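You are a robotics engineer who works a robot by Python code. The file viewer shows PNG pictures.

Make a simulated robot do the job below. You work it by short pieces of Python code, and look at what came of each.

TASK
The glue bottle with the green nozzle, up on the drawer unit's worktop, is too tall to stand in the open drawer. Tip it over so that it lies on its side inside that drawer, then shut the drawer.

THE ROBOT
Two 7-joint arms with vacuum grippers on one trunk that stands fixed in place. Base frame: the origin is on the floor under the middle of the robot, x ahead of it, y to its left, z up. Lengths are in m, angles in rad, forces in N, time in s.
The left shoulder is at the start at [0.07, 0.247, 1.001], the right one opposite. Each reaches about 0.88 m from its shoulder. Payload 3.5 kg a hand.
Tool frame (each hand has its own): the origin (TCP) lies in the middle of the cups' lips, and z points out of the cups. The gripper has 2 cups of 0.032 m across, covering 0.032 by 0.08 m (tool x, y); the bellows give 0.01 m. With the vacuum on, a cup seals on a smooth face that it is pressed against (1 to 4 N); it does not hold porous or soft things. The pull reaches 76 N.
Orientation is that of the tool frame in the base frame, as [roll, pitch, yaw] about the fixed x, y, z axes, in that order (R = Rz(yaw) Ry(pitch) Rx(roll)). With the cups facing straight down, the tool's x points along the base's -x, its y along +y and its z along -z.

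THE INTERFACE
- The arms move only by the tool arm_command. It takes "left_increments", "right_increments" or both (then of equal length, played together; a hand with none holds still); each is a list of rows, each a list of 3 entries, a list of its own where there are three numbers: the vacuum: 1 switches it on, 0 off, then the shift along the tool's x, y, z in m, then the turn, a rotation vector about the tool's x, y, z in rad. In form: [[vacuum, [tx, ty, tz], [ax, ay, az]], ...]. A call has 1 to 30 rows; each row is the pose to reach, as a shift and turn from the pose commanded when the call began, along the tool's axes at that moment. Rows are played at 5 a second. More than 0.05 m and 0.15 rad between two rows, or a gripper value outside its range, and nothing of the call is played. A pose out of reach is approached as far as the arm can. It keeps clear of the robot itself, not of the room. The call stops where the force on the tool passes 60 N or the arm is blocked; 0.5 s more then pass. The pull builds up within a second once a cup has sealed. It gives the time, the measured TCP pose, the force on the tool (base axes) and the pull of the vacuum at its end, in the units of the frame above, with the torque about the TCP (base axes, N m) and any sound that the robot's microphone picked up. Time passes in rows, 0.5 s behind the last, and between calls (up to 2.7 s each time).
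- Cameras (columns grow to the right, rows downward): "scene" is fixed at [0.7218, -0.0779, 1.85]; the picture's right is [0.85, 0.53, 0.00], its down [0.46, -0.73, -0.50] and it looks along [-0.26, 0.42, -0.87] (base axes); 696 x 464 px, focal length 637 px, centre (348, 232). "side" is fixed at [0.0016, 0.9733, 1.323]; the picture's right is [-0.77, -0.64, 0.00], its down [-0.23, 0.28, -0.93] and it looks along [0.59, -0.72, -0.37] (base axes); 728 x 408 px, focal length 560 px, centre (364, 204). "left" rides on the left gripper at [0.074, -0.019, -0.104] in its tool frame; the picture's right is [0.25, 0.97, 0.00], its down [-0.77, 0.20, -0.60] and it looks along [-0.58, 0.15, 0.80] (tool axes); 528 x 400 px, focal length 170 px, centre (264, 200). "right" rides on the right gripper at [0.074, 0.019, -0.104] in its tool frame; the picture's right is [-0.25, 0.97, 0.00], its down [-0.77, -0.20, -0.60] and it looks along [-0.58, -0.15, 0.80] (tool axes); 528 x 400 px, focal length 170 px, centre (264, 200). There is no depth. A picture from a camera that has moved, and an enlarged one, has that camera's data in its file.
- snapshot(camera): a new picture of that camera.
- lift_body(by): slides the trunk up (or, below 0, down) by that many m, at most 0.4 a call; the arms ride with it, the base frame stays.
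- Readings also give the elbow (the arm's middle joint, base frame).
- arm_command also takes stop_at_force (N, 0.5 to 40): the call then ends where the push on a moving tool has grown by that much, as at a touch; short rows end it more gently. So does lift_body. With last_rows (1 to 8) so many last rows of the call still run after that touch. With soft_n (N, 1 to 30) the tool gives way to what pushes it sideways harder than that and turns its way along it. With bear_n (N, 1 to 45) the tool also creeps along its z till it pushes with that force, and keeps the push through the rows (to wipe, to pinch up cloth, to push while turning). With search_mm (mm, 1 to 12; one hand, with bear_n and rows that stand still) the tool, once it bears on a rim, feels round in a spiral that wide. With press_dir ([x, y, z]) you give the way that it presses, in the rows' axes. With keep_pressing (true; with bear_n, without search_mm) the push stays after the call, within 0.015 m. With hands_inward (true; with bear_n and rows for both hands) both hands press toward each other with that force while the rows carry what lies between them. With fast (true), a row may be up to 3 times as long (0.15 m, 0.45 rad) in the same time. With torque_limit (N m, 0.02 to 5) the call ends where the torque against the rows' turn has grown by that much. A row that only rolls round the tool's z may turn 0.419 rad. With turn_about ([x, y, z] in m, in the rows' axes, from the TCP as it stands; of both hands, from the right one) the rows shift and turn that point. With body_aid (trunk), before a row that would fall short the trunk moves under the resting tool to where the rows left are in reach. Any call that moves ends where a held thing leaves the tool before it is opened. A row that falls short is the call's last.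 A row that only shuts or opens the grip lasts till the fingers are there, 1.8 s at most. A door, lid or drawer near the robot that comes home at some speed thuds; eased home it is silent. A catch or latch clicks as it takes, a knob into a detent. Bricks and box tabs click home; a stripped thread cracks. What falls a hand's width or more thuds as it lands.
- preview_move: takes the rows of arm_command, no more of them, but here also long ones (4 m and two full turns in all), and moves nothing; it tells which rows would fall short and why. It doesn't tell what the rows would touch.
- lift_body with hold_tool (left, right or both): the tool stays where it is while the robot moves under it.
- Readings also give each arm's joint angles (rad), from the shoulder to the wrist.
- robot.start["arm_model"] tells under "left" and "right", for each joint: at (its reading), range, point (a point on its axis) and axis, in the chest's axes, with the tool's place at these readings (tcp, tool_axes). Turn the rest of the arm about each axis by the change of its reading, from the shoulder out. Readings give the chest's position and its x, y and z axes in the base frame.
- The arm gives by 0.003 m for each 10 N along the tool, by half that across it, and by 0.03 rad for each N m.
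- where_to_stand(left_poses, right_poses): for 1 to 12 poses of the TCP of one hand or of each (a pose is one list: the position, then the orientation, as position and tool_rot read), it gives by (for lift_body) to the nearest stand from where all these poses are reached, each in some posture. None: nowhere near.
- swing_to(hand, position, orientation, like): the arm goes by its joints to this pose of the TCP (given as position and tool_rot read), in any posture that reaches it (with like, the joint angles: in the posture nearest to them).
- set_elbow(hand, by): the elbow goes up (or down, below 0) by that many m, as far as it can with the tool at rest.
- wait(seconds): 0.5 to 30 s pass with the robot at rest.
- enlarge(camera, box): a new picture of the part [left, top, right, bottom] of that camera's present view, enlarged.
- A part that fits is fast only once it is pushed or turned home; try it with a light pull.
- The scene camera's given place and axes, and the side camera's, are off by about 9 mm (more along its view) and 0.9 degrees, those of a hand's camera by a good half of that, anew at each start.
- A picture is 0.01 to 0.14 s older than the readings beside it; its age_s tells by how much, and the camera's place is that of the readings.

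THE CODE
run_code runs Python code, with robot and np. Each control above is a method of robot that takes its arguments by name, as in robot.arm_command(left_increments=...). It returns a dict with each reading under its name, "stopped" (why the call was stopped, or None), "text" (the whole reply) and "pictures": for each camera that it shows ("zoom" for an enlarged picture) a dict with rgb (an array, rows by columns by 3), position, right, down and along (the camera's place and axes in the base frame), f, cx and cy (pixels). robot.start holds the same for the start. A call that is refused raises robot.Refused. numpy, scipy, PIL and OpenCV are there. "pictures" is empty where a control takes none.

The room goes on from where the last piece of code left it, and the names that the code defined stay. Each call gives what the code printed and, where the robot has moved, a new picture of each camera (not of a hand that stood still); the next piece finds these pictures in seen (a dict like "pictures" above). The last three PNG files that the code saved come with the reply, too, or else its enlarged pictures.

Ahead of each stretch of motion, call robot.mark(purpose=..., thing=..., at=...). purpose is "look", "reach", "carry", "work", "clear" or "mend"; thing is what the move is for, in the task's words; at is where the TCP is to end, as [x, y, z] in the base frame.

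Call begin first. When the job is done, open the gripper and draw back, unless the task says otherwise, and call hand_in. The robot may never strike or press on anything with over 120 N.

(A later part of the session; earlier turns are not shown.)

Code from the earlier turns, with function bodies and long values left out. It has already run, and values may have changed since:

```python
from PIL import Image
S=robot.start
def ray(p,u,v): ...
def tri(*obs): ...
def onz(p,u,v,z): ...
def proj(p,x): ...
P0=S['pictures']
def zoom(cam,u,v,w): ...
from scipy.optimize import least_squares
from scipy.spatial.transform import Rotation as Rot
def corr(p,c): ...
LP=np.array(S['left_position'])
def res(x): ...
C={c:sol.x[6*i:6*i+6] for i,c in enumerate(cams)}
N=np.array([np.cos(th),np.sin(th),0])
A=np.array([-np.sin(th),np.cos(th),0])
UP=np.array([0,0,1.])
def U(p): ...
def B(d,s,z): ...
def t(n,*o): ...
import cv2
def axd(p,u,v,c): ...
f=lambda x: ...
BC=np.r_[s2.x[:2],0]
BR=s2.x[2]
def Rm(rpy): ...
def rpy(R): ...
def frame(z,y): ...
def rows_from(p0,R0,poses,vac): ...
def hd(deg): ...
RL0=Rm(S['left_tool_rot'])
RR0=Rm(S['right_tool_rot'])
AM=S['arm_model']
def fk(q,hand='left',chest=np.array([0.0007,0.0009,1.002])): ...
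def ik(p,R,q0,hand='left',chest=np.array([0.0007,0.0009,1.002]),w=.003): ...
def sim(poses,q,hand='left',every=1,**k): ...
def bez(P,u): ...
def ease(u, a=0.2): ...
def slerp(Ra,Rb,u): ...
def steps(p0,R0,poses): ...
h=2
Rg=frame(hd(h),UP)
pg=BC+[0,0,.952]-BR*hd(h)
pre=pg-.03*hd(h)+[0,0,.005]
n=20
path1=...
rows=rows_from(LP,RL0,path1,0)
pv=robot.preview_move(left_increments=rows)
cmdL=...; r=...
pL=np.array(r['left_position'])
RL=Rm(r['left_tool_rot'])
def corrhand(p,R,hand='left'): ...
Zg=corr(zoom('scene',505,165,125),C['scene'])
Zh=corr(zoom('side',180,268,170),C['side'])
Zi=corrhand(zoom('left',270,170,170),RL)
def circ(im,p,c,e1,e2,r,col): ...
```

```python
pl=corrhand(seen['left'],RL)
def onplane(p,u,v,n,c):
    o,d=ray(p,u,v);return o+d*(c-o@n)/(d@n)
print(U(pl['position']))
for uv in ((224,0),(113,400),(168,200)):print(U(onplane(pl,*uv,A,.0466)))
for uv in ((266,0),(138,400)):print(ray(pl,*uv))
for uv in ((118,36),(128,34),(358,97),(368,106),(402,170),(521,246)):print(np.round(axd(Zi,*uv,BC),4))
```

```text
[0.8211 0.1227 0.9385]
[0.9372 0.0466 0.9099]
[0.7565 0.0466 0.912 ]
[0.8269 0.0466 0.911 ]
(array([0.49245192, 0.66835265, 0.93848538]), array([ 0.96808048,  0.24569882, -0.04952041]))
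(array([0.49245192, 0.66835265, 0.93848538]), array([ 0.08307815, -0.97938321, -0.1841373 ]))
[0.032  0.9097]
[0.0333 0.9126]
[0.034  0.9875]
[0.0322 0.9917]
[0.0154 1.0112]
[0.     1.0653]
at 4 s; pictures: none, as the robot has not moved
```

```python
pend=pg+.006*hd(h)
path=[(pg-.02*hd(h)+[0,0,.0025],Rg),(pg-.011*hd(h)+[0,0,.0005],Rg),(pg-.005*hd(h),Rg),(pg-.001*hd(h),Rg),(pg+.002*hd(h),Rg),(pg+.004*hd(h),Rg),(pend,Rg)]
r=robot.arm_command(left_increments=rows_from(*cmdL,path,1),stop_at_force=4)
print(r['text']);print(pend)
```

```text
time_s: 6.4
left_position: [0.6233, 0.5979, 0.9518]
left_tool_rot: [1.575, 0.0, 1.606]
left_contact_force: [-1.5, 0.7, 2.4]
left_moment: [0.04, 0.04, -0.02]
left_pull: 0.1
left_joint angles: [2.342, 0.627, -0.698, 1.576, -1.213, 0.644, -2.361]
left_elbow: [0.2855, 0.4746, 1.175]
right_position: [0.4587, 0.0075, 1.1607]
right_tool_rot: [-3.139, 0.001, 3.141]
right_contact_force: [-1.1, -0.9, -0.6]
right_moment: [0.02, 0.0, -0.03]
right_pull: 0.0
right_joint angles: [2.861, -0.208, 0.698, 1.248, 0.827, -1.538, -0.103]
right_elbow: [0.1895, -0.1539, 1.3233]
left joints allow a turn about the tool's z of: [0.873, -6.109]
trunk travel left (down, up): [-0.497, 0.343]
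chest position: [0.0003, 0.0007, 1.0018]
chest axes: [[1.0, 0.0, 0.0004], [0.0, 1.0, 0.0], [-0.0004, 0.0, 1.0]]
stopped in row 5 (left hand): the force on the tool changed by as much as was asked; the commanded pose now lies on the row's line, as far along as the tool got
[0.63505813 0.59927211 0.952     ]
at 6 s; pictures: scene, left, side
```

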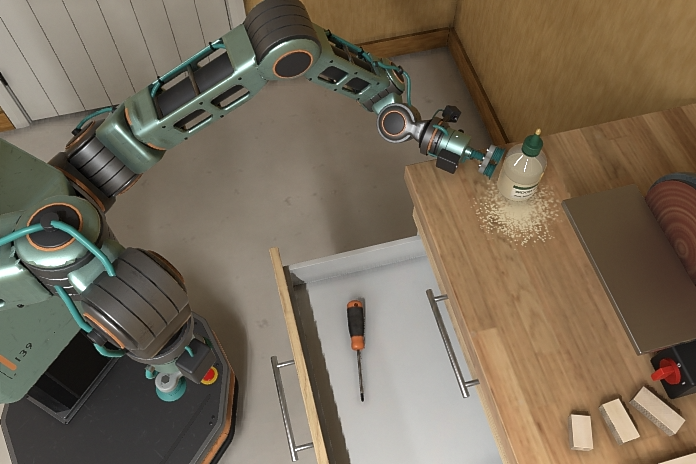

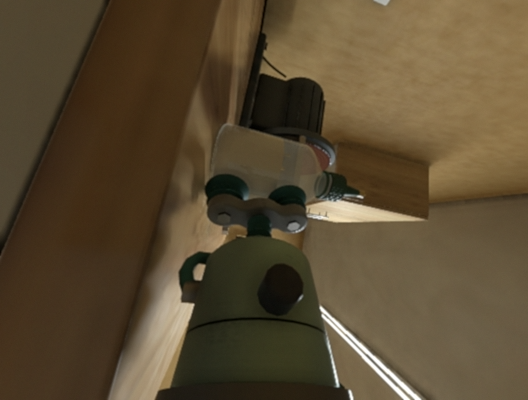

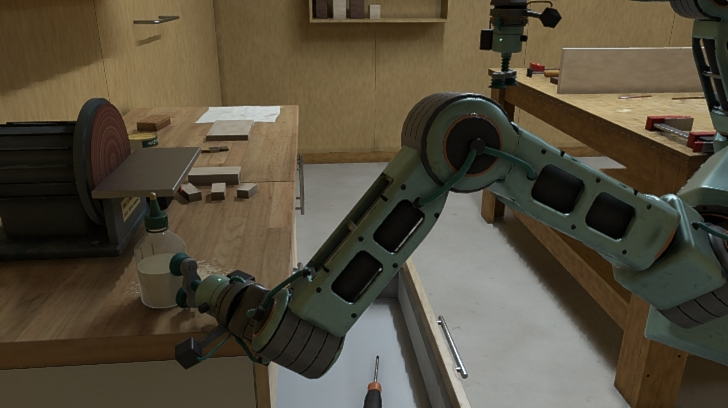

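```python
def look3(r,boxes=((505,165,125),(180,268,170),(270,180,180)),ov=True):
    pL=np.array(r['left_position']);RL=Rm(r['left_tool_rot'])
    Zs=[corr(zoom('scene',*boxes[0]),C['scene']),corr(zoom('side',*boxes[1]),C['side']),corrhand(zoom('left',*boxes[2]),RL)]
    for i,p in enumerate(Zs):
        im=np.ascontiguousarray((255*(p['rgb']/255.)**.7).astype(np.uint8))
        if ov:
            for z in (.911,.988):circ(im,p,BC+[0,0,z],N,A,BR,(255,0,0))
            circ(im,p,BC+[0,0,1.068],N,A,.002,(255,0,0))
            for y in (-.024,.024):circ(im,p,pL+RL[:,1]*y,RL[:,0],RL[:,1],.016,(255,255,0))
        Image.fromarray(im).save(f'o{i}.png')
    return Zs
Zs=look3(r)
```

```text
at 6 s; pictures: o0.png, o1.png, o2.png
```

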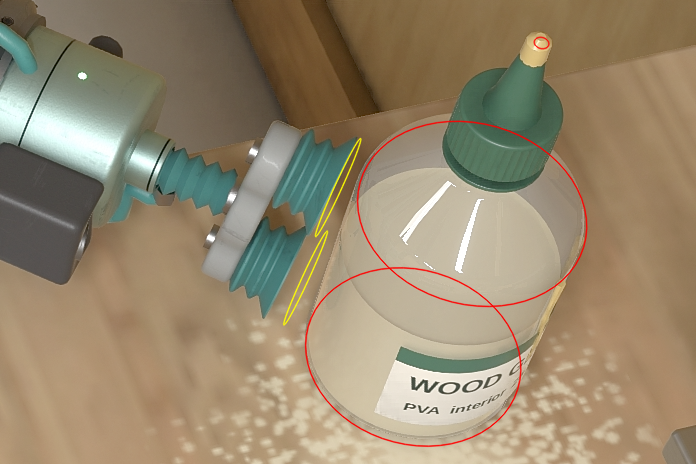

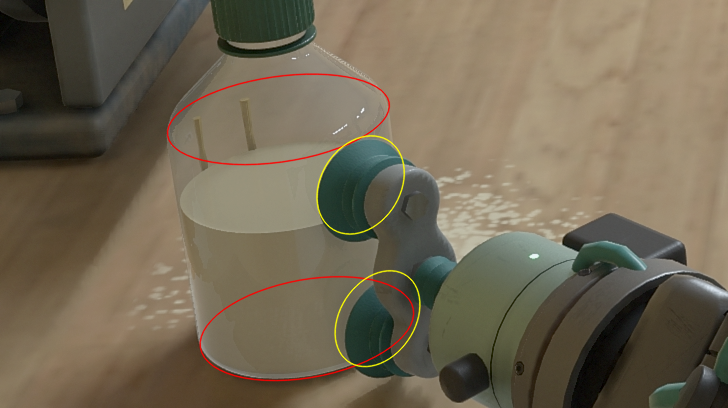

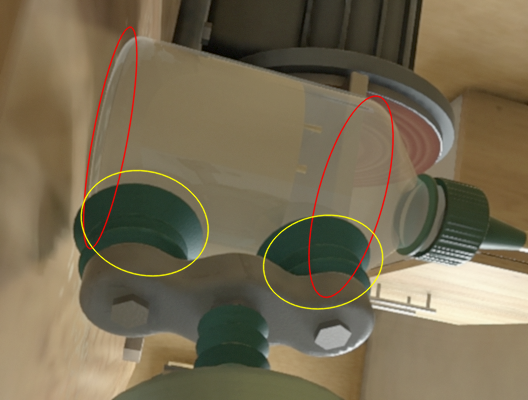

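```python
rows=[[1,[0.0003,.002,0.0005],[0,0,0]],[1,[0.0005,.0022,.004],[0,0,0]],[1,[0.0005,.002,.007],[0,0,0]],[1,[0.0005,.0018,.0095],[0,0,0]],[1,[0.0005,.0018,.0115],[0,0,0]],[1,[0.0005,.0018,.013],[0,0,0]]]
robot.mark(purpose='reach',thing='glue bottle with the green nozzle',at=[float(a) for a in pg+.007*hd(h)+[0,0,.002]])
r=robot.arm_command(left_increments=rows,stop_at_force=6)
print(r['text'])
Zs=look3(r)
```

```text
time_s: 8.0
left_position: [0.6371, 0.6005, 0.9529]
left_tool_rot: [1.572, 0.002, 1.606]
left_contact_force: [-0.1, 0.2, 0.3]
left_moment: [0.02, -0.01, -0.01]
left_pull: 0.1
left_joint angles: [2.321, 0.621, -0.672, 1.532, -1.169, 0.646, -2.313]
left_elbow: [0.2906, 0.4712, 1.1748]
right_position: [0.4591, 0.008, 1.1605]
right_tool_rot: [-3.139, 0.001, 3.141]
right_contact_force: [0.0, -0.1, 0.3]
right_moment: [-0.04, -0.01, 0.0]
right_pull: 0.0
right_joint angles: [2.861, -0.208, 0.698, 1.248, 0.827, -1.538, -0.103]
right_elbow: [0.1895, -0.1539, 1.3233]
left joints allow a turn about the tool's z of: [1.047, -6.109]
trunk travel left (down, up): [-0.497, 0.343]
chest position: [0.0007, 0.001, 1.0018]
chest axes: [[1.0, 0.0001, -0.0001], [-0.0001, 1.0, -0.0003], [0.0001, 0.0003, 1.0]]
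at 8 s; pictures: scene, left, side, o0.png, o1.png, o2.png
```

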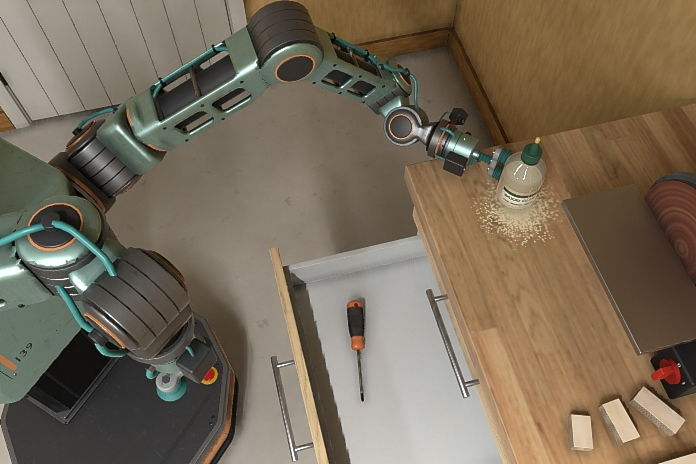

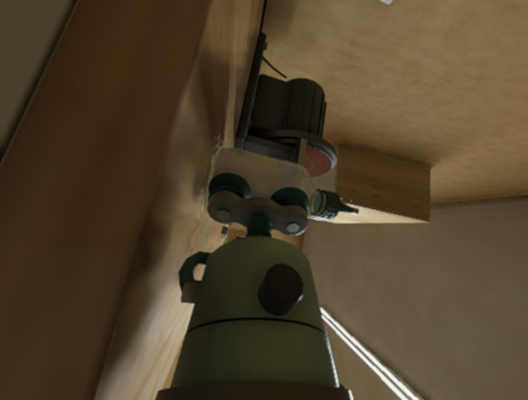

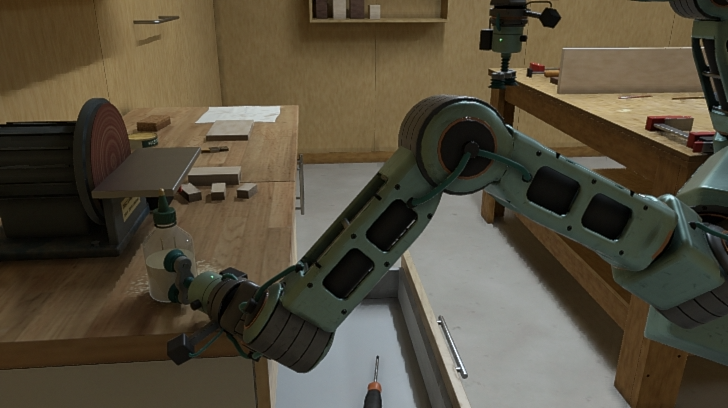

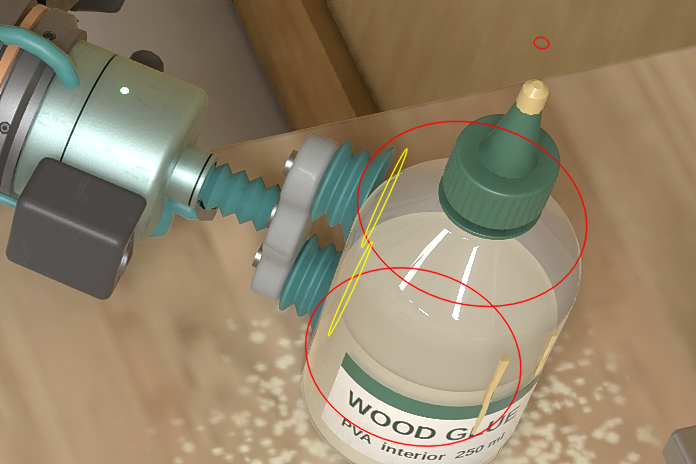

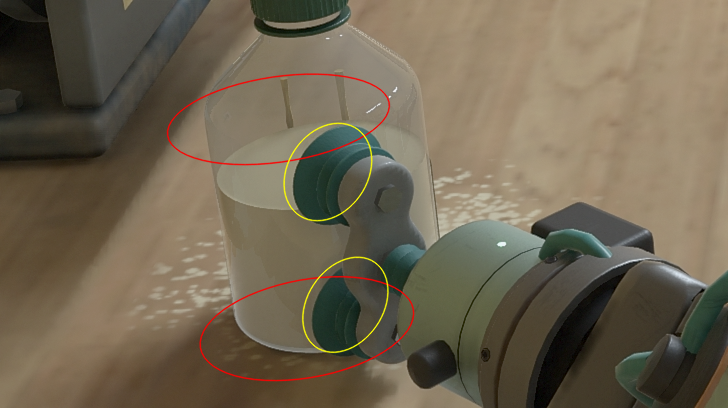

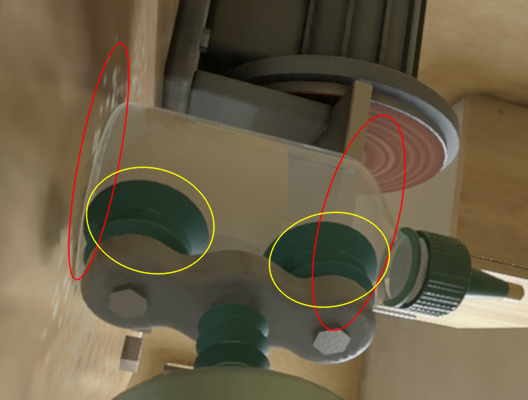

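```python
Za_,Zb_,Zc_=Zs
print('tip',tri((Za_,536,88),(Zc_,522,292)))
sil=[(Zb_,205,115),(Zb_,233,310),(Zb_,421,90),(Zb_,438,225),(Za_,301,385),(Za_,345,245),(Za_,580,265),(Zc_,135,103),(Zc_,355,157)]
f=lambda x:[abs(axd(*o,x)[0])-BR for o in sil]
s2=least_squares(f,[.668,.585]);print(s2.x,U([*s2.x[:2],0]),np.round(f(s2.x),4))
print([np.round(axd(*o,s2.x),4) for o in sil])
w=robot.wait(seconds=1.5);print(w['text'])
a=zoom('left',258,205,130)
im0=cv2.resize(P0['left']['rgb'][155:254,193:323],(528,400),interpolation=cv2.INTER_CUBIC)
Image.fromarray(np.hstack([im0,(255*(a['rgb']/255.)**.7).astype(np.uint8)])).save('o0.png')
```

```text
tip (array([0.6675, 0.5876, 1.0622]), [0.0016, 0.0016])
[0.66719493 0.58436753] [ 0.8849 -0.0604  0.    ] [ 0.0002  0.0004 -0.0006  0.     -0.0022 -0.0002 -0.0025 -0.001  -0.0003]
[array([0.034 , 0.9878]), array([0.0342, 0.9161]), array([-0.0332,  0.9861]), array([-0.0338,  0.9356]), array([0.0316, 0.8994]), array([0.0336, 0.9753]), array([-0.0312,  1.0044]), array([0.0327, 0.9158]), array([0.0334, 0.9866])]
time_s: 9.5
left_position: [0.6372, 0.6005, 0.953]
left_tool_rot: [1.572, 0.002, 1.606]
left_contact_force: [-0.6, 0.0, 0.4]
left_mean force: [-0.77, 0.19, -0.45]
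left_moment: [0.04, 0.0, -0.01]
left_pull: 0.1
left_joint angles: [2.321, 0.621, -0.672, 1.532, -1.169, 0.646, -2.313]
left_elbow: [0.2906, 0.4712, 1.1748]
right_position: [0.4591, 0.0079, 1.1605]
right_tool_rot: [-3.139, -0.001, 3.141]
right_contact_force: [0.7, -0.7, 1.0]
right_mean force: [-0.25, -0.2, 0.34]
right_moment: [0.02, 0.01, -0.01]
right_pull: 0.1
right_joint angles: [2.861, -0.208, 0.698, 1.248, 0.827, -1.538, -0.103]
right_elbow: [0.1895, -0.1539, 1.3233]
trunk travel left (down, up): [-0.497, 0.343]
chest position: [0.0007, 0.001, 1.0018]
chest axes: [[1.0, 0.0, -0.0001], [0.0, 1.0, -0.0003], [0.0001, 0.0003, 1.0]]
at 9 s; pictures: scene, side, o0.png
```

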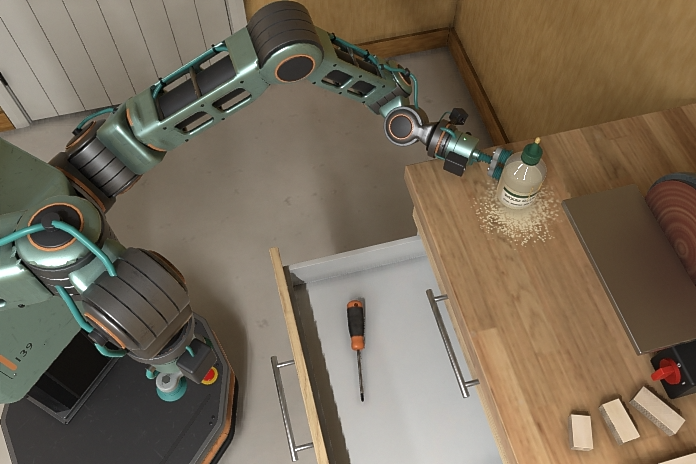

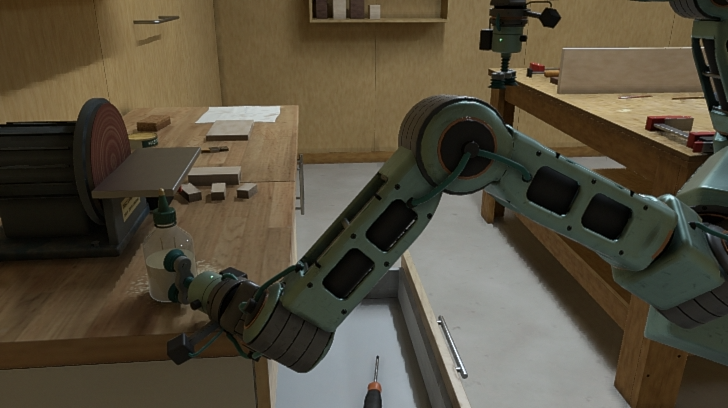

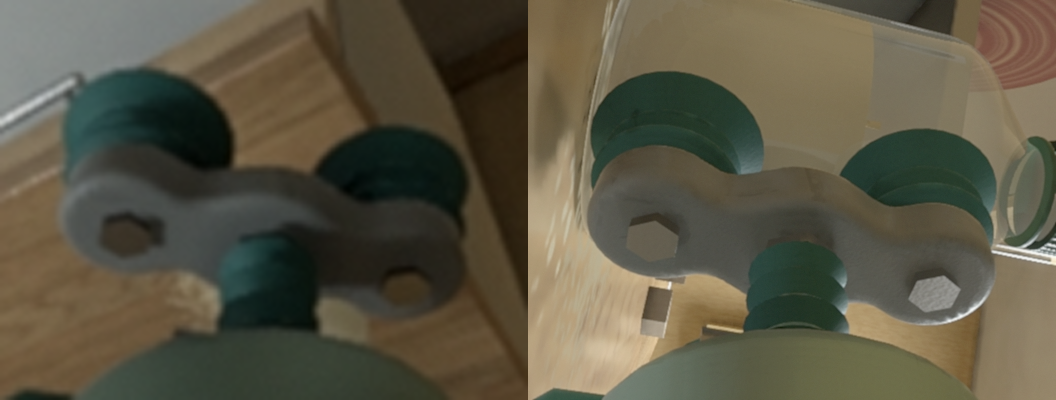

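```python
BC=np.array([.6670,.5850,0])
def cur(r,hand='left'):return np.array(r[hand+'_position']),Rm(r[hand+'_tool_rot'])
p0,_=cur(w)
p1=BC+[0,0,.964]-(BR+.006)*hd(h)
path=[(bez([p0,p0-.014*hd(h),p1-.004*hd(h),p1],u),Rg) for u in (.15,.35,.6,.85,1)]
robot.mark(purpose='mend',thing='glue bottle with the green nozzle',at=[float(a) for a in p1])
r=robot.arm_command(left_increments=rows_from(p0,Rg,path,0));print(r['text'],p1)
Zs=look3(r,boxes=((505,172,125),(180,262,170),(270,180,180)))
```

```text
time_s: 10.8
left_position: [0.6286, 0.5836, 0.9654]
left_tool_rot: [1.572, 0.004, 1.604]
left_contact_force: [1.0, 0.4, -0.1]
left_moment: [-0.03, 0.0, -0.01]
left_pull: 0.1
left_joint angles: [2.374, 0.583, -0.7, 1.623, -1.19, 0.66, -2.349]
left_elbow: [0.2858, 0.4585, 1.1903]
right_position: [0.4591, 0.0081, 1.1605]
right_tool_rot: [-3.139, -0.001, 3.141]
right_contact_force: [-0.9, -0.2, 0.2]
right_moment: [0.01, -0.02, -0.02]
right_pull: 0.1
right_joint angles: [2.861, -0.208, 0.698, 1.248, 0.827, -1.538, -0.103]
right_elbow: [0.1895, -0.1539, 1.3233]
left joints allow a turn about the tool's z of: [0.873, -6.109]
trunk travel left (down, up): [-0.497, 0.343]
chest position: [0.0007, 0.0011, 1.0018]
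chest axes: [[1.0, 0.0, -0.0001], [0.0, 1.0, -0.0004], [0.0001, 0.0004, 1.0]] [0.62725244 0.58361198 0.964     ]
at 11 s; pictures: scene, left, side, o0.png, o1.png, o2.png
```

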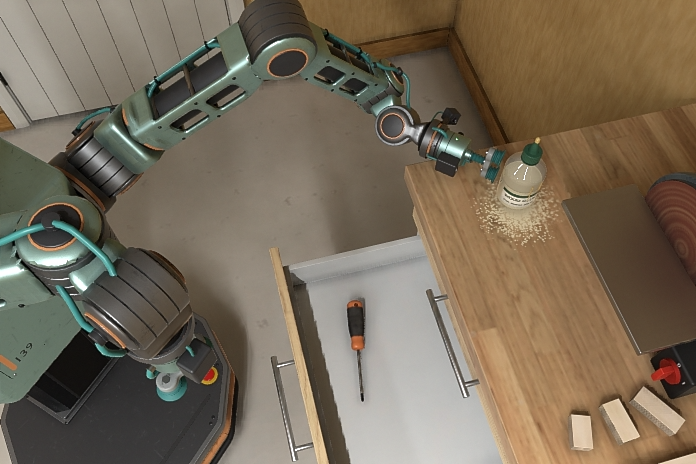

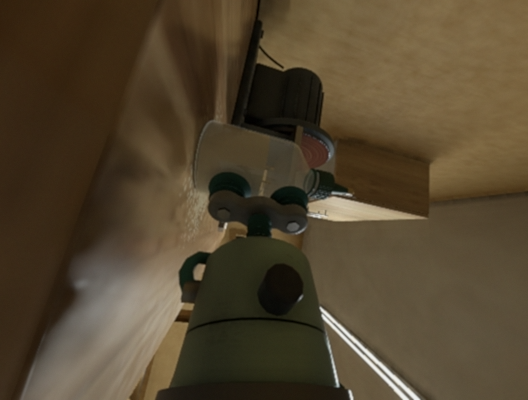

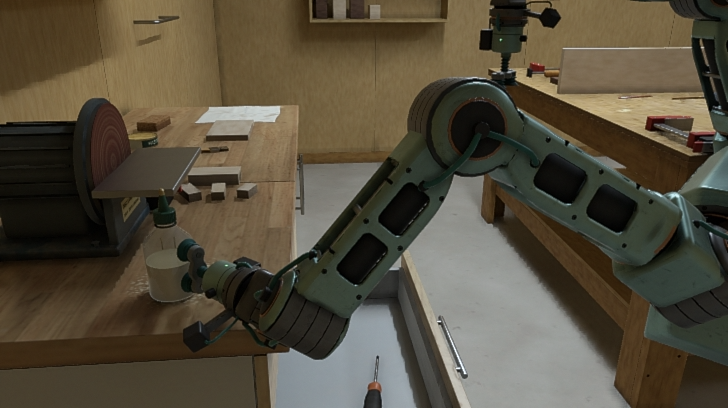

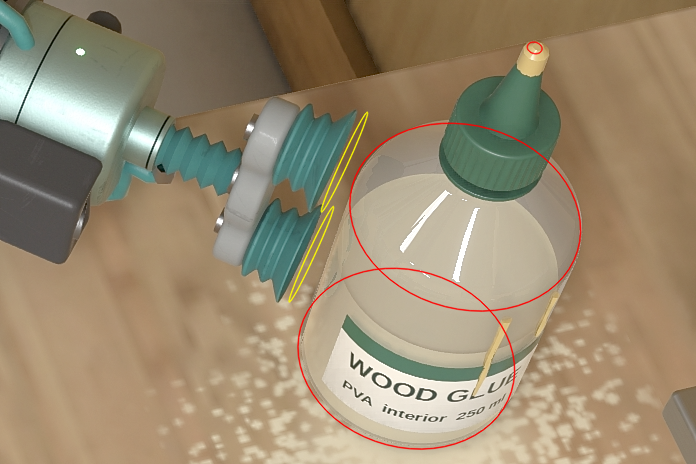

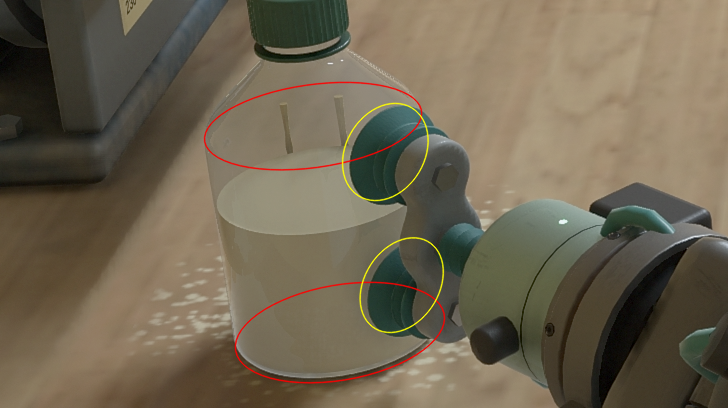

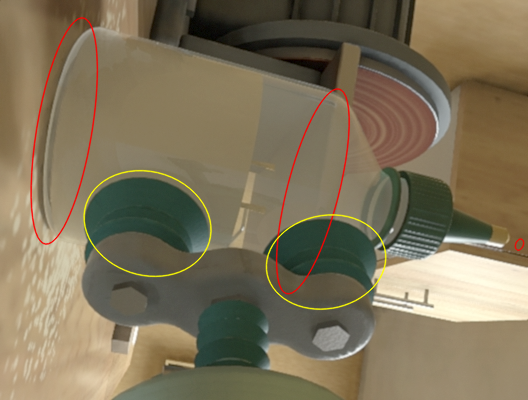

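```python
def rect(p,c,z,half=.05,n=450):
    g=np.linspace(-half,half,n);xx,yy=np.meshgrid(g,-g)
    P=np.stack([xx+c[0],yy+c[1],np.full_like(xx,z)],-1)-p['position']
    a=P@p['along'];u=p['cx']+p['f']*(P@p['right'])/a;v=p['cy']+p['f']*(P@p['down'])/a
    im=cv2.remap(p['rgb'],u.astype(np.float32),v.astype(np.float32),cv2.INTER_CUBIC).astype(float)
    m=np.median(im);im=np.clip((im-m)*2.2+140,0,255).astype(np.uint8)
    for a in np.linspace(0,2*np.pi,37):
        cv2.circle(im,(int(round(n/2+BR/half*n/2*np.cos(a))),int(round(n/2+BR/half*n/2*np.sin(a)))),1,(255,0,0),-1)
    return im
BC0=np.array([.6628,.6002,0])
Image.fromarray(np.vstack([np.hstack([rect(Zg,BC0,.9655),rect(Zh,BC0,.9655)]),np.hstack([rect(Zs[0],BC,.9655),rect(Zs[1],BC,.9655)])])).save('o0.png')
```

```text
at 11 s; pictures: o0.png
```

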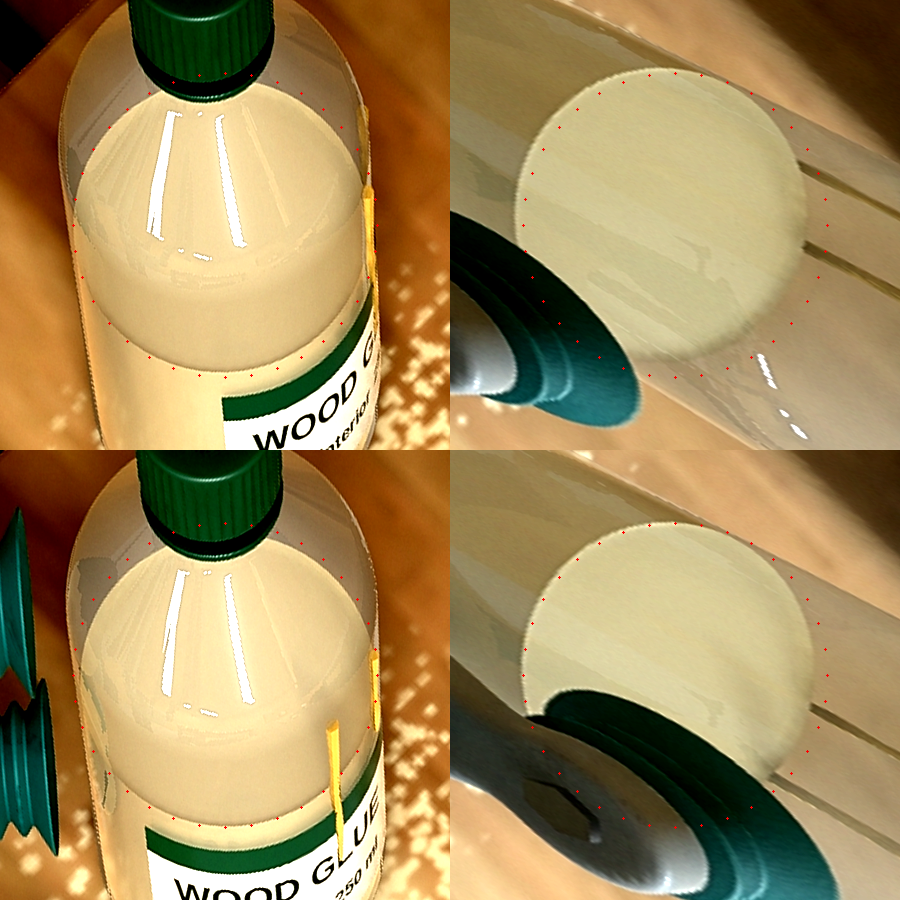

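```python
BC=np.array([.668,.5852,0])
robot.mark(purpose='reach',thing='glue bottle with the green nozzle',at=[.6375,.584,.960])
rows=[[1,[0.0003,-.0005,.003],[0,0,0]],[1,[0.0004,-.0015,.0055],[0,0,0]],[1,[0.0004,-.003,.0073],[0,0,0]],[1,[0.0004,-.005,.009],[0,0,0]]]
r=robot.arm_command(left_increments=rows,stop_at_force=8)
def brief(r,hand='left'):
    print({k:v for k,v in r.items() if k in('time_s','stopped') or k.startswith(hand) or 'sound' in k})
brief(r)
Zs=look3(r,boxes=((505,172,125),(180,262,170),(270,180,180)))
```

```text
{'stopped': None, 'time_s': 12.1, 'left_position': [0.6359, 0.5834, 0.9592], 'left_tool_rot': [1.572, 0.004, 1.606], 'left_contact_force': [0.5, 0.1, 0.6], 'left_moment': [0.04, 0.02, 0.0], 'left_pull': 0.1, 'left_joint angles': [2.347, 0.586, -0.675, 1.592, -1.171, 0.667, -2.33], 'left_elbow': [0.2926, 0.4589, 1.1827], "left joints allow a turn about the tool's z of": [0.873, -6.109]}
at 12 s; pictures: scene, left, side, o0.png, o1.png, o2.png
```

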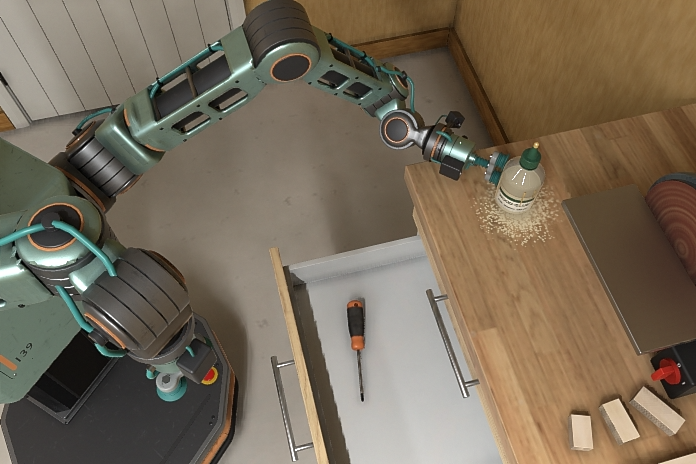

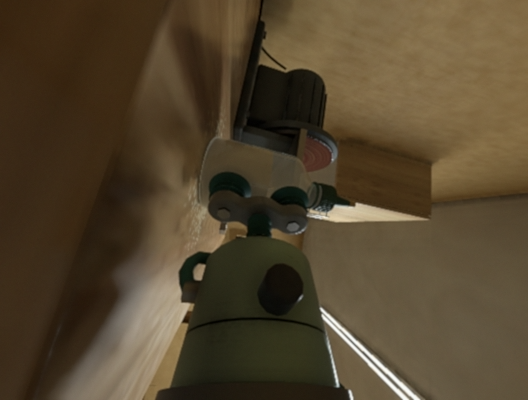

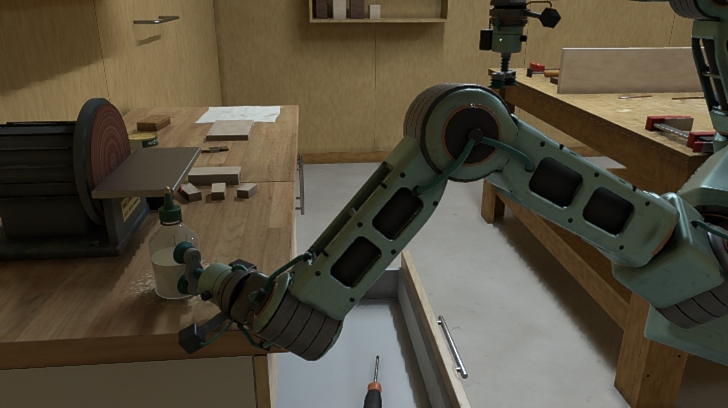

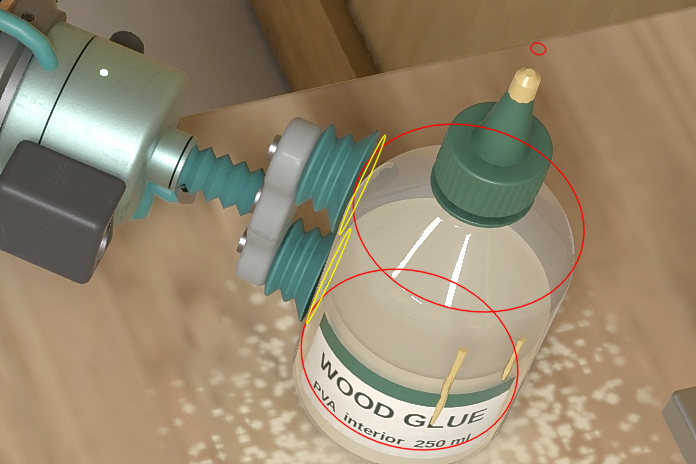

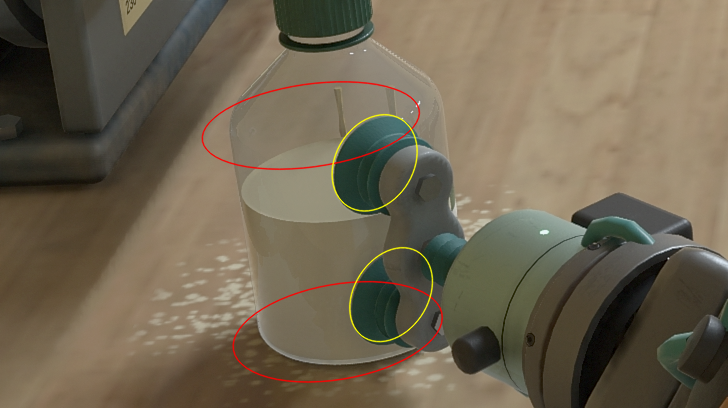

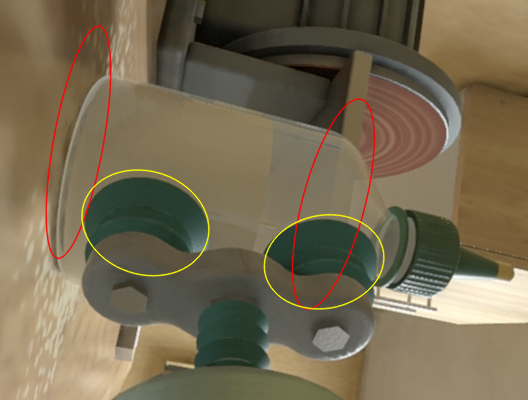

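```python
w=robot.wait(seconds=1);brief(w)
Zs2=look3(w,boxes=((505,172,125),(180,262,170),(270,180,180)),ov=False)
BC=np.array([.669,.5755,0])
Image.fromarray(np.vstack([np.hstack([rect(Zs[0],BC,.964),rect(Zs[1],BC,.964)]),np.hstack([rect(Zs2[0],BC,.964),rect(Zs2[1],BC,.964)])])).save('o0.png')
a=zoom('left',225,170,100);Image.fromarray((255*(a['rgb']/255.)**.7).astype(np.uint8)).save('o1.png')
a=zoom('scene',505,175,70);Image.fromarray(a['rgb']).save('o2.png')
```

```text
{'stopped': None, 'time_s': 13.1, 'left_position': [0.636, 0.5833, 0.9595], 'left_tool_rot': [1.572, 0.004, 1.604], 'left_contact_force': [1.1, 0.3, 0.5], 'left_mean force': [-0.19, 0.3, -0.19], 'left_moment': [-0.03, -0.03, 0.0], 'left_pull': 0.0, 'left_joint angles': [2.347, 0.586, -0.677, 1.592, -1.171, 0.667, -2.33], 'left_elbow': [0.2949, 0.4595, 1.1853]}
at 13 s; pictures: scene, side, o0.png, o1.png, o2.png
```

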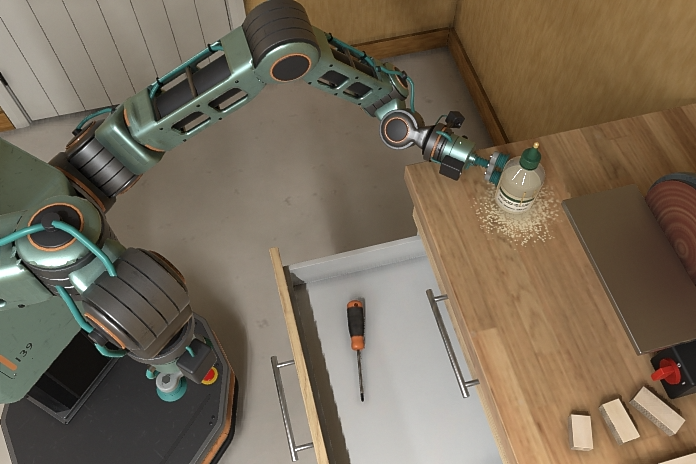

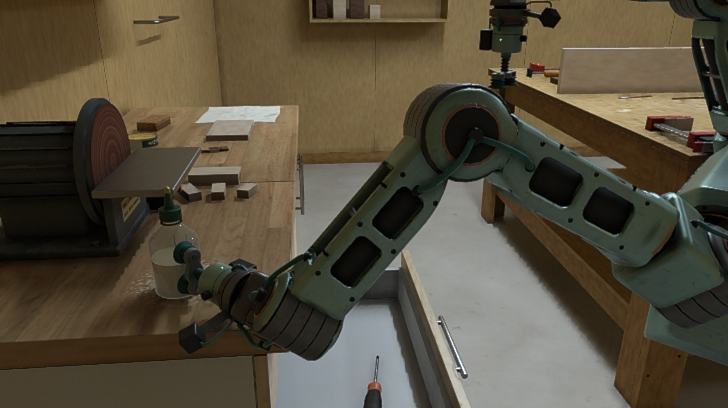

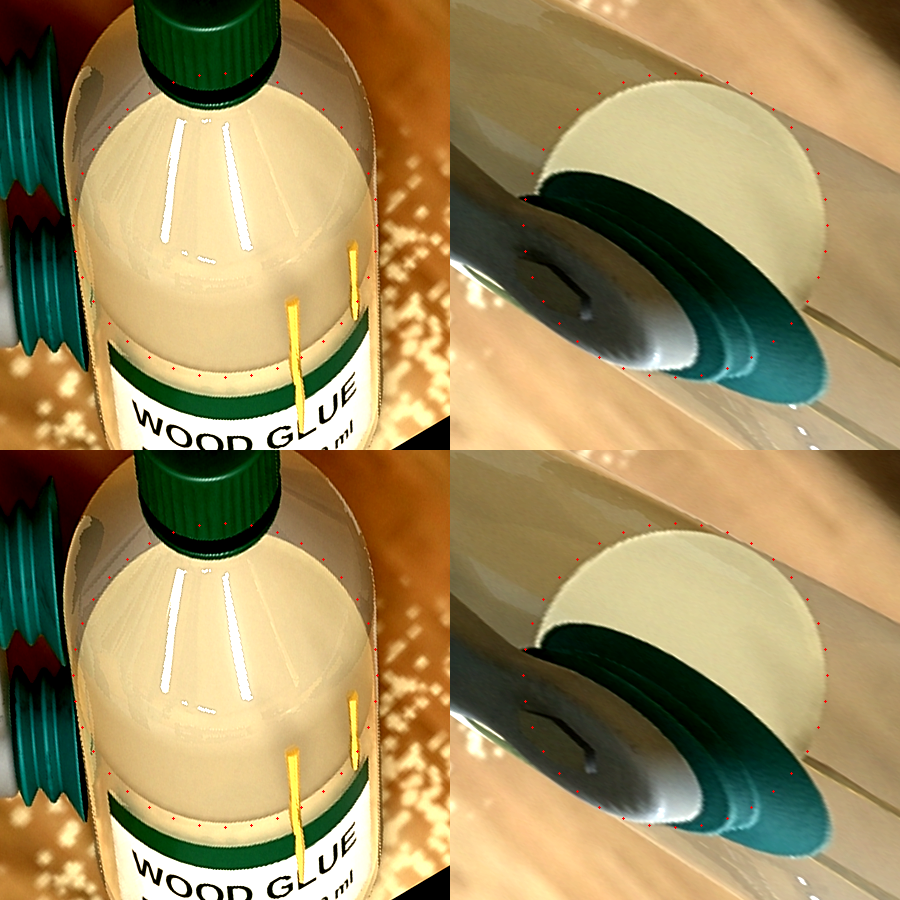

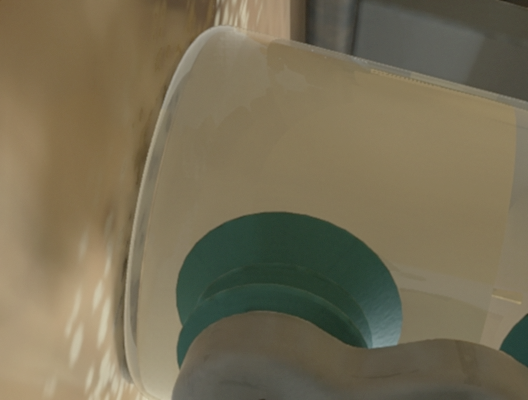

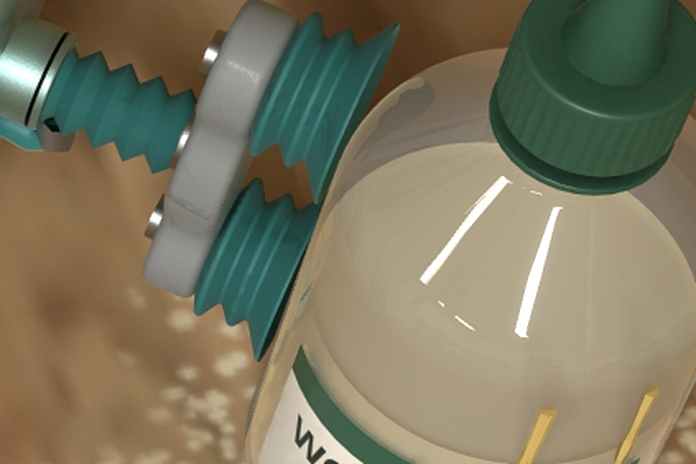

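```python
BC=np.array([.670,.5752,0])
p0=np.array([.6366,.5836,.9594]);R0=Rg
h=-2;Rg=frame(hd(h),UP)
pg=BC+[0,0,.9565]-BR*hd(h)
p1=pg-.004*hd(h)
path=[(p0-.004*hd(h)+[0,-.001,0],slerp(R0,Rg,.15)),((p0+p1)/2-.003*hd(h),slerp(R0,Rg,.55)),(p1-.001*hd(h),Rg),(pg-.002*hd(h),Rg),(pg+.0005*hd(h),Rg),(pg+.002*hd(h),Rg)]
robot.mark(purpose='mend',thing='glue bottle with the green nozzle',at=[float(a) for a in path[-1][0]])
r=robot.arm_command(left_increments=rows_from(p0,R0,path,0),stop_at_force=8);brief(r);print(path[-1][0])
cmdL=path[-1]
def check(r):
    Zs=look3(r,boxes=((505,178,125),(188,258,170),(270,180,180)))
    Image.fromarray(np.hstack([rect(Zs[0],BC,.964),rect(Zs[1],BC,.964)])).save('o0.png')
    return Zs
Zs=check(r)
```

```text
{'stopped': None, 'time_s': 14.6, 'left_position': [0.6379, 0.5775, 0.9561], 'left_tool_rot': [1.574, 0.005, 1.539], 'left_contact_force': [0.3, 0.6, -0.6], 'left_moment': [0.01, 0.03, 0.02], 'left_pull': 0.1, 'left_joint angles': [2.325, 0.602, -0.674, 1.557, -1.232, 0.618, -2.353], 'left_elbow': [0.294, 0.4681, 1.176], "left joints allow a turn about the tool's z of": [0.698, -6.109]}
[0.63824757 0.57630882 0.9565    ]
at 15 s; pictures: scene, left, side, o1.png, o2.png, o0.png
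```

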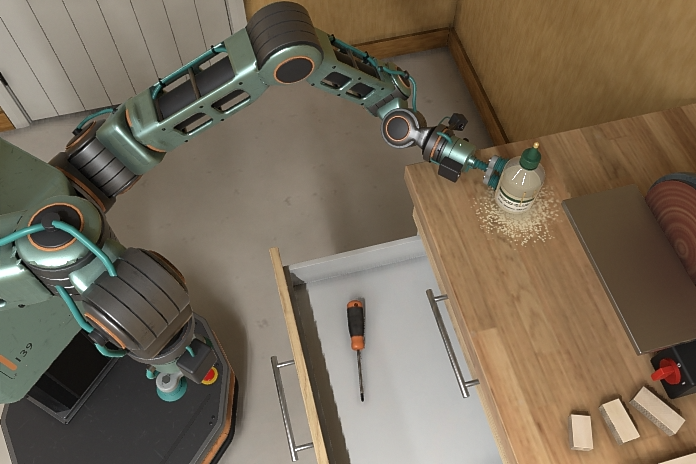

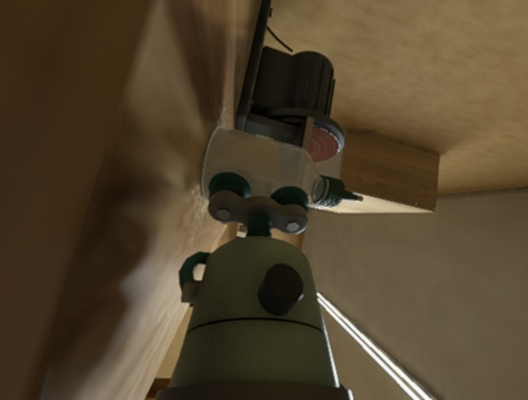

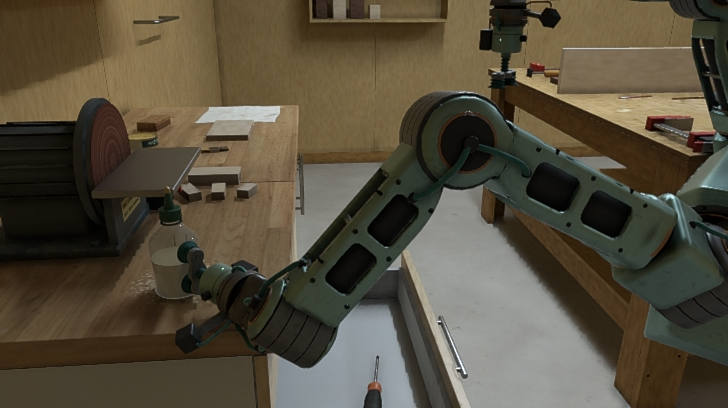

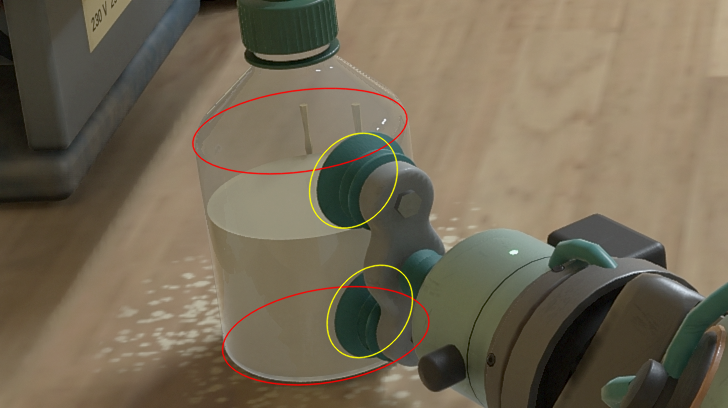

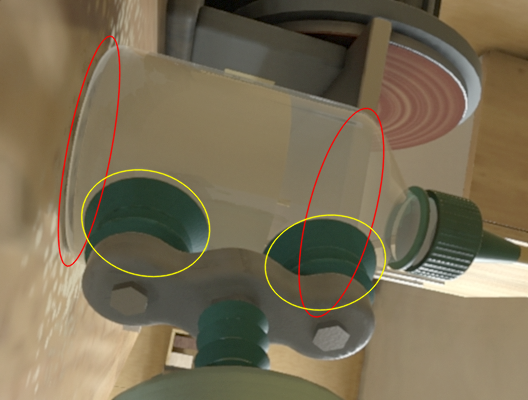

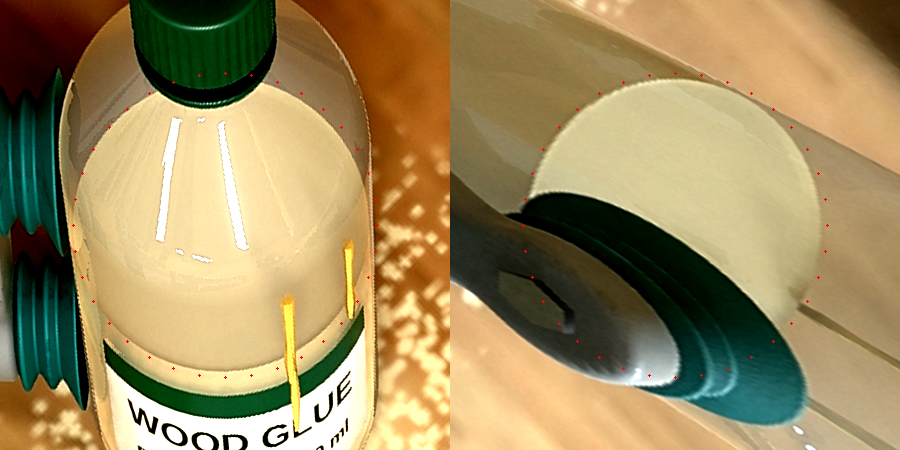

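```python
robot.mark(purpose='reach',thing='glue bottle with the green nozzle',at=[float(a) for a in cmdL[0]])
r=robot.arm_command(left_increments=[[1,[0,0,0],[0,0,0]]]);brief(r)
Zs=check(r)
```

```text
{'stopped': None, 'time_s': 15.4, 'left_position': [0.6377, 0.5775, 0.9558], 'left_tool_rot': [1.57, 0.003, 1.542], 'left_contact_force': [1.1, -0.2, -0.1], 'left_mean force': [0.11, 0.17, 0.07], 'left_moment': [0.1, -0.19, 0.15], 'left_pull': 75.8, 'left_joint angles': [2.323, 0.604, -0.672, 1.557, -1.232, 0.621, -2.356], 'left_elbow': [0.2922, 0.4642, 1.1758], "left joints allow a turn about the tool's z of": [0.698, -6.109]}
at 15 s; pictures: scene, left, side, o1.png, o2.png, o0.png
```

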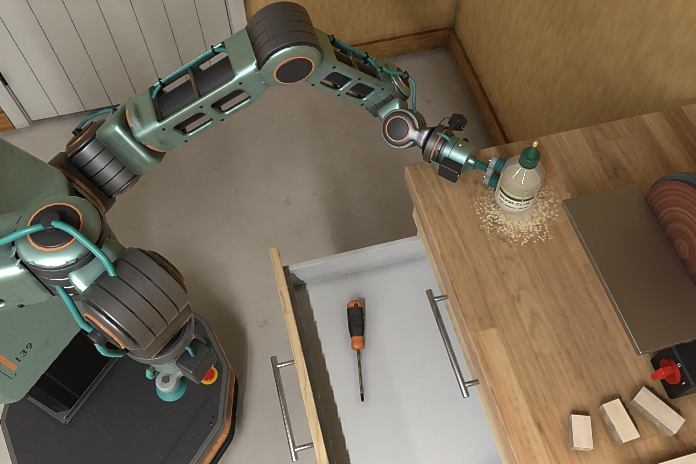

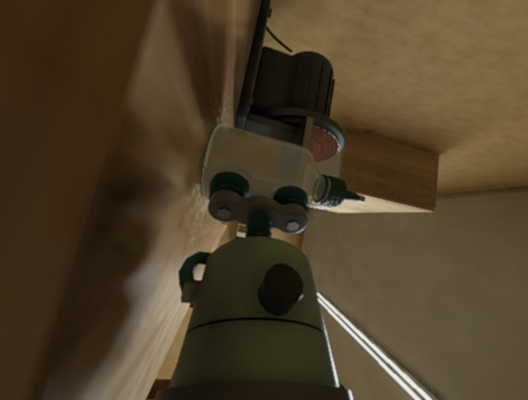

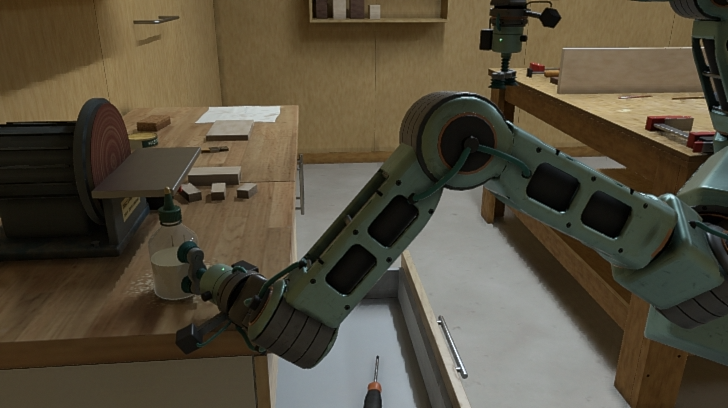

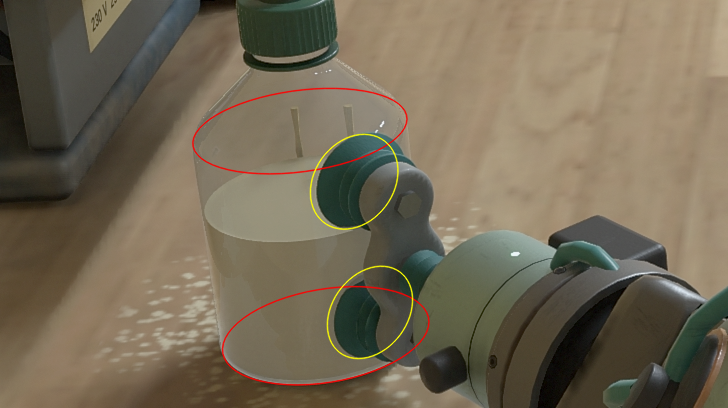

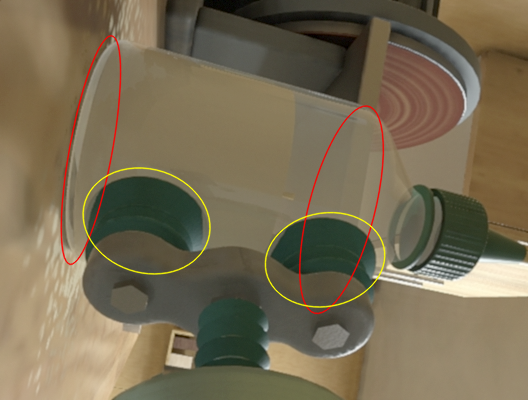

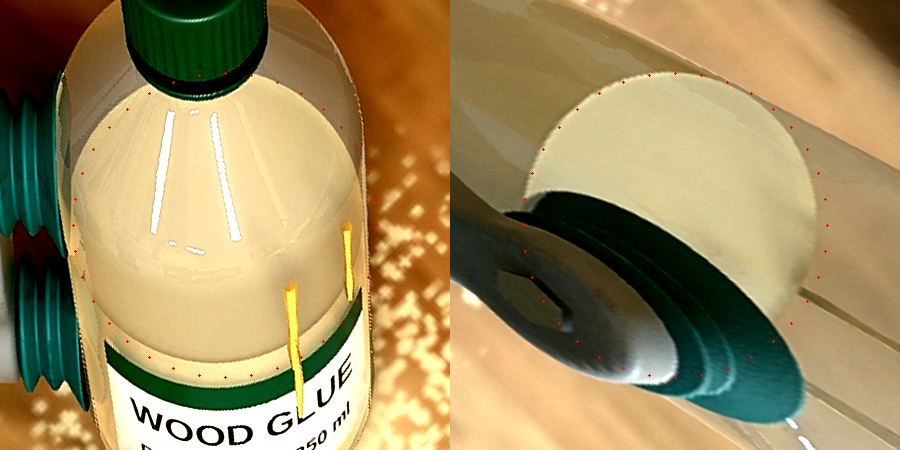

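```python
PL=B(.565,-.375,.69)
robot.mark(purpose='carry',thing='glue bottle with the green nozzle',at=[float(a) for a in PL])
before=zoom('left',270,180,200)['rgb']
p0,R0=cmdL
path=[(p0+[0,0,z],R0) for z in (.002,.006,.011)]
r=robot.arm_command(left_increments=rows_from(p0,R0,path,1));brief(r)
cmdL=path[-1]
after=zoom('left',270,180,200)['rgb']
g=lambda a:(255*(a/255.)**.7).astype(np.uint8)
Image.fromarray(np.hstack([g(before),g(after)])).save('o0.png')
Image.fromarray(g(zoom('side',188,250,220)['rgb'])).save('o1.png')
```

```text
{'stopped': None, 'time_s': 16.3, 'left_position': [0.6377, 0.579, 0.967], 'left_tool_rot': [1.568, -0.006, 1.54], 'left_contact_force': [-0.7, -0.2, -1.0], 'left_moment': [0.08, -0.19, 0.13], 'left_pull': 75.7, 'left_joint angles': [2.342, 0.592, -0.686, 1.557, -1.227, 0.611, -2.346], 'left_elbow': [0.2897, 0.4642, 1.1819], "left joints allow a turn about the tool's z of": [0.873, -6.109]}
at 16 s; pictures: scene, left, side, o0.png, o1.png
```

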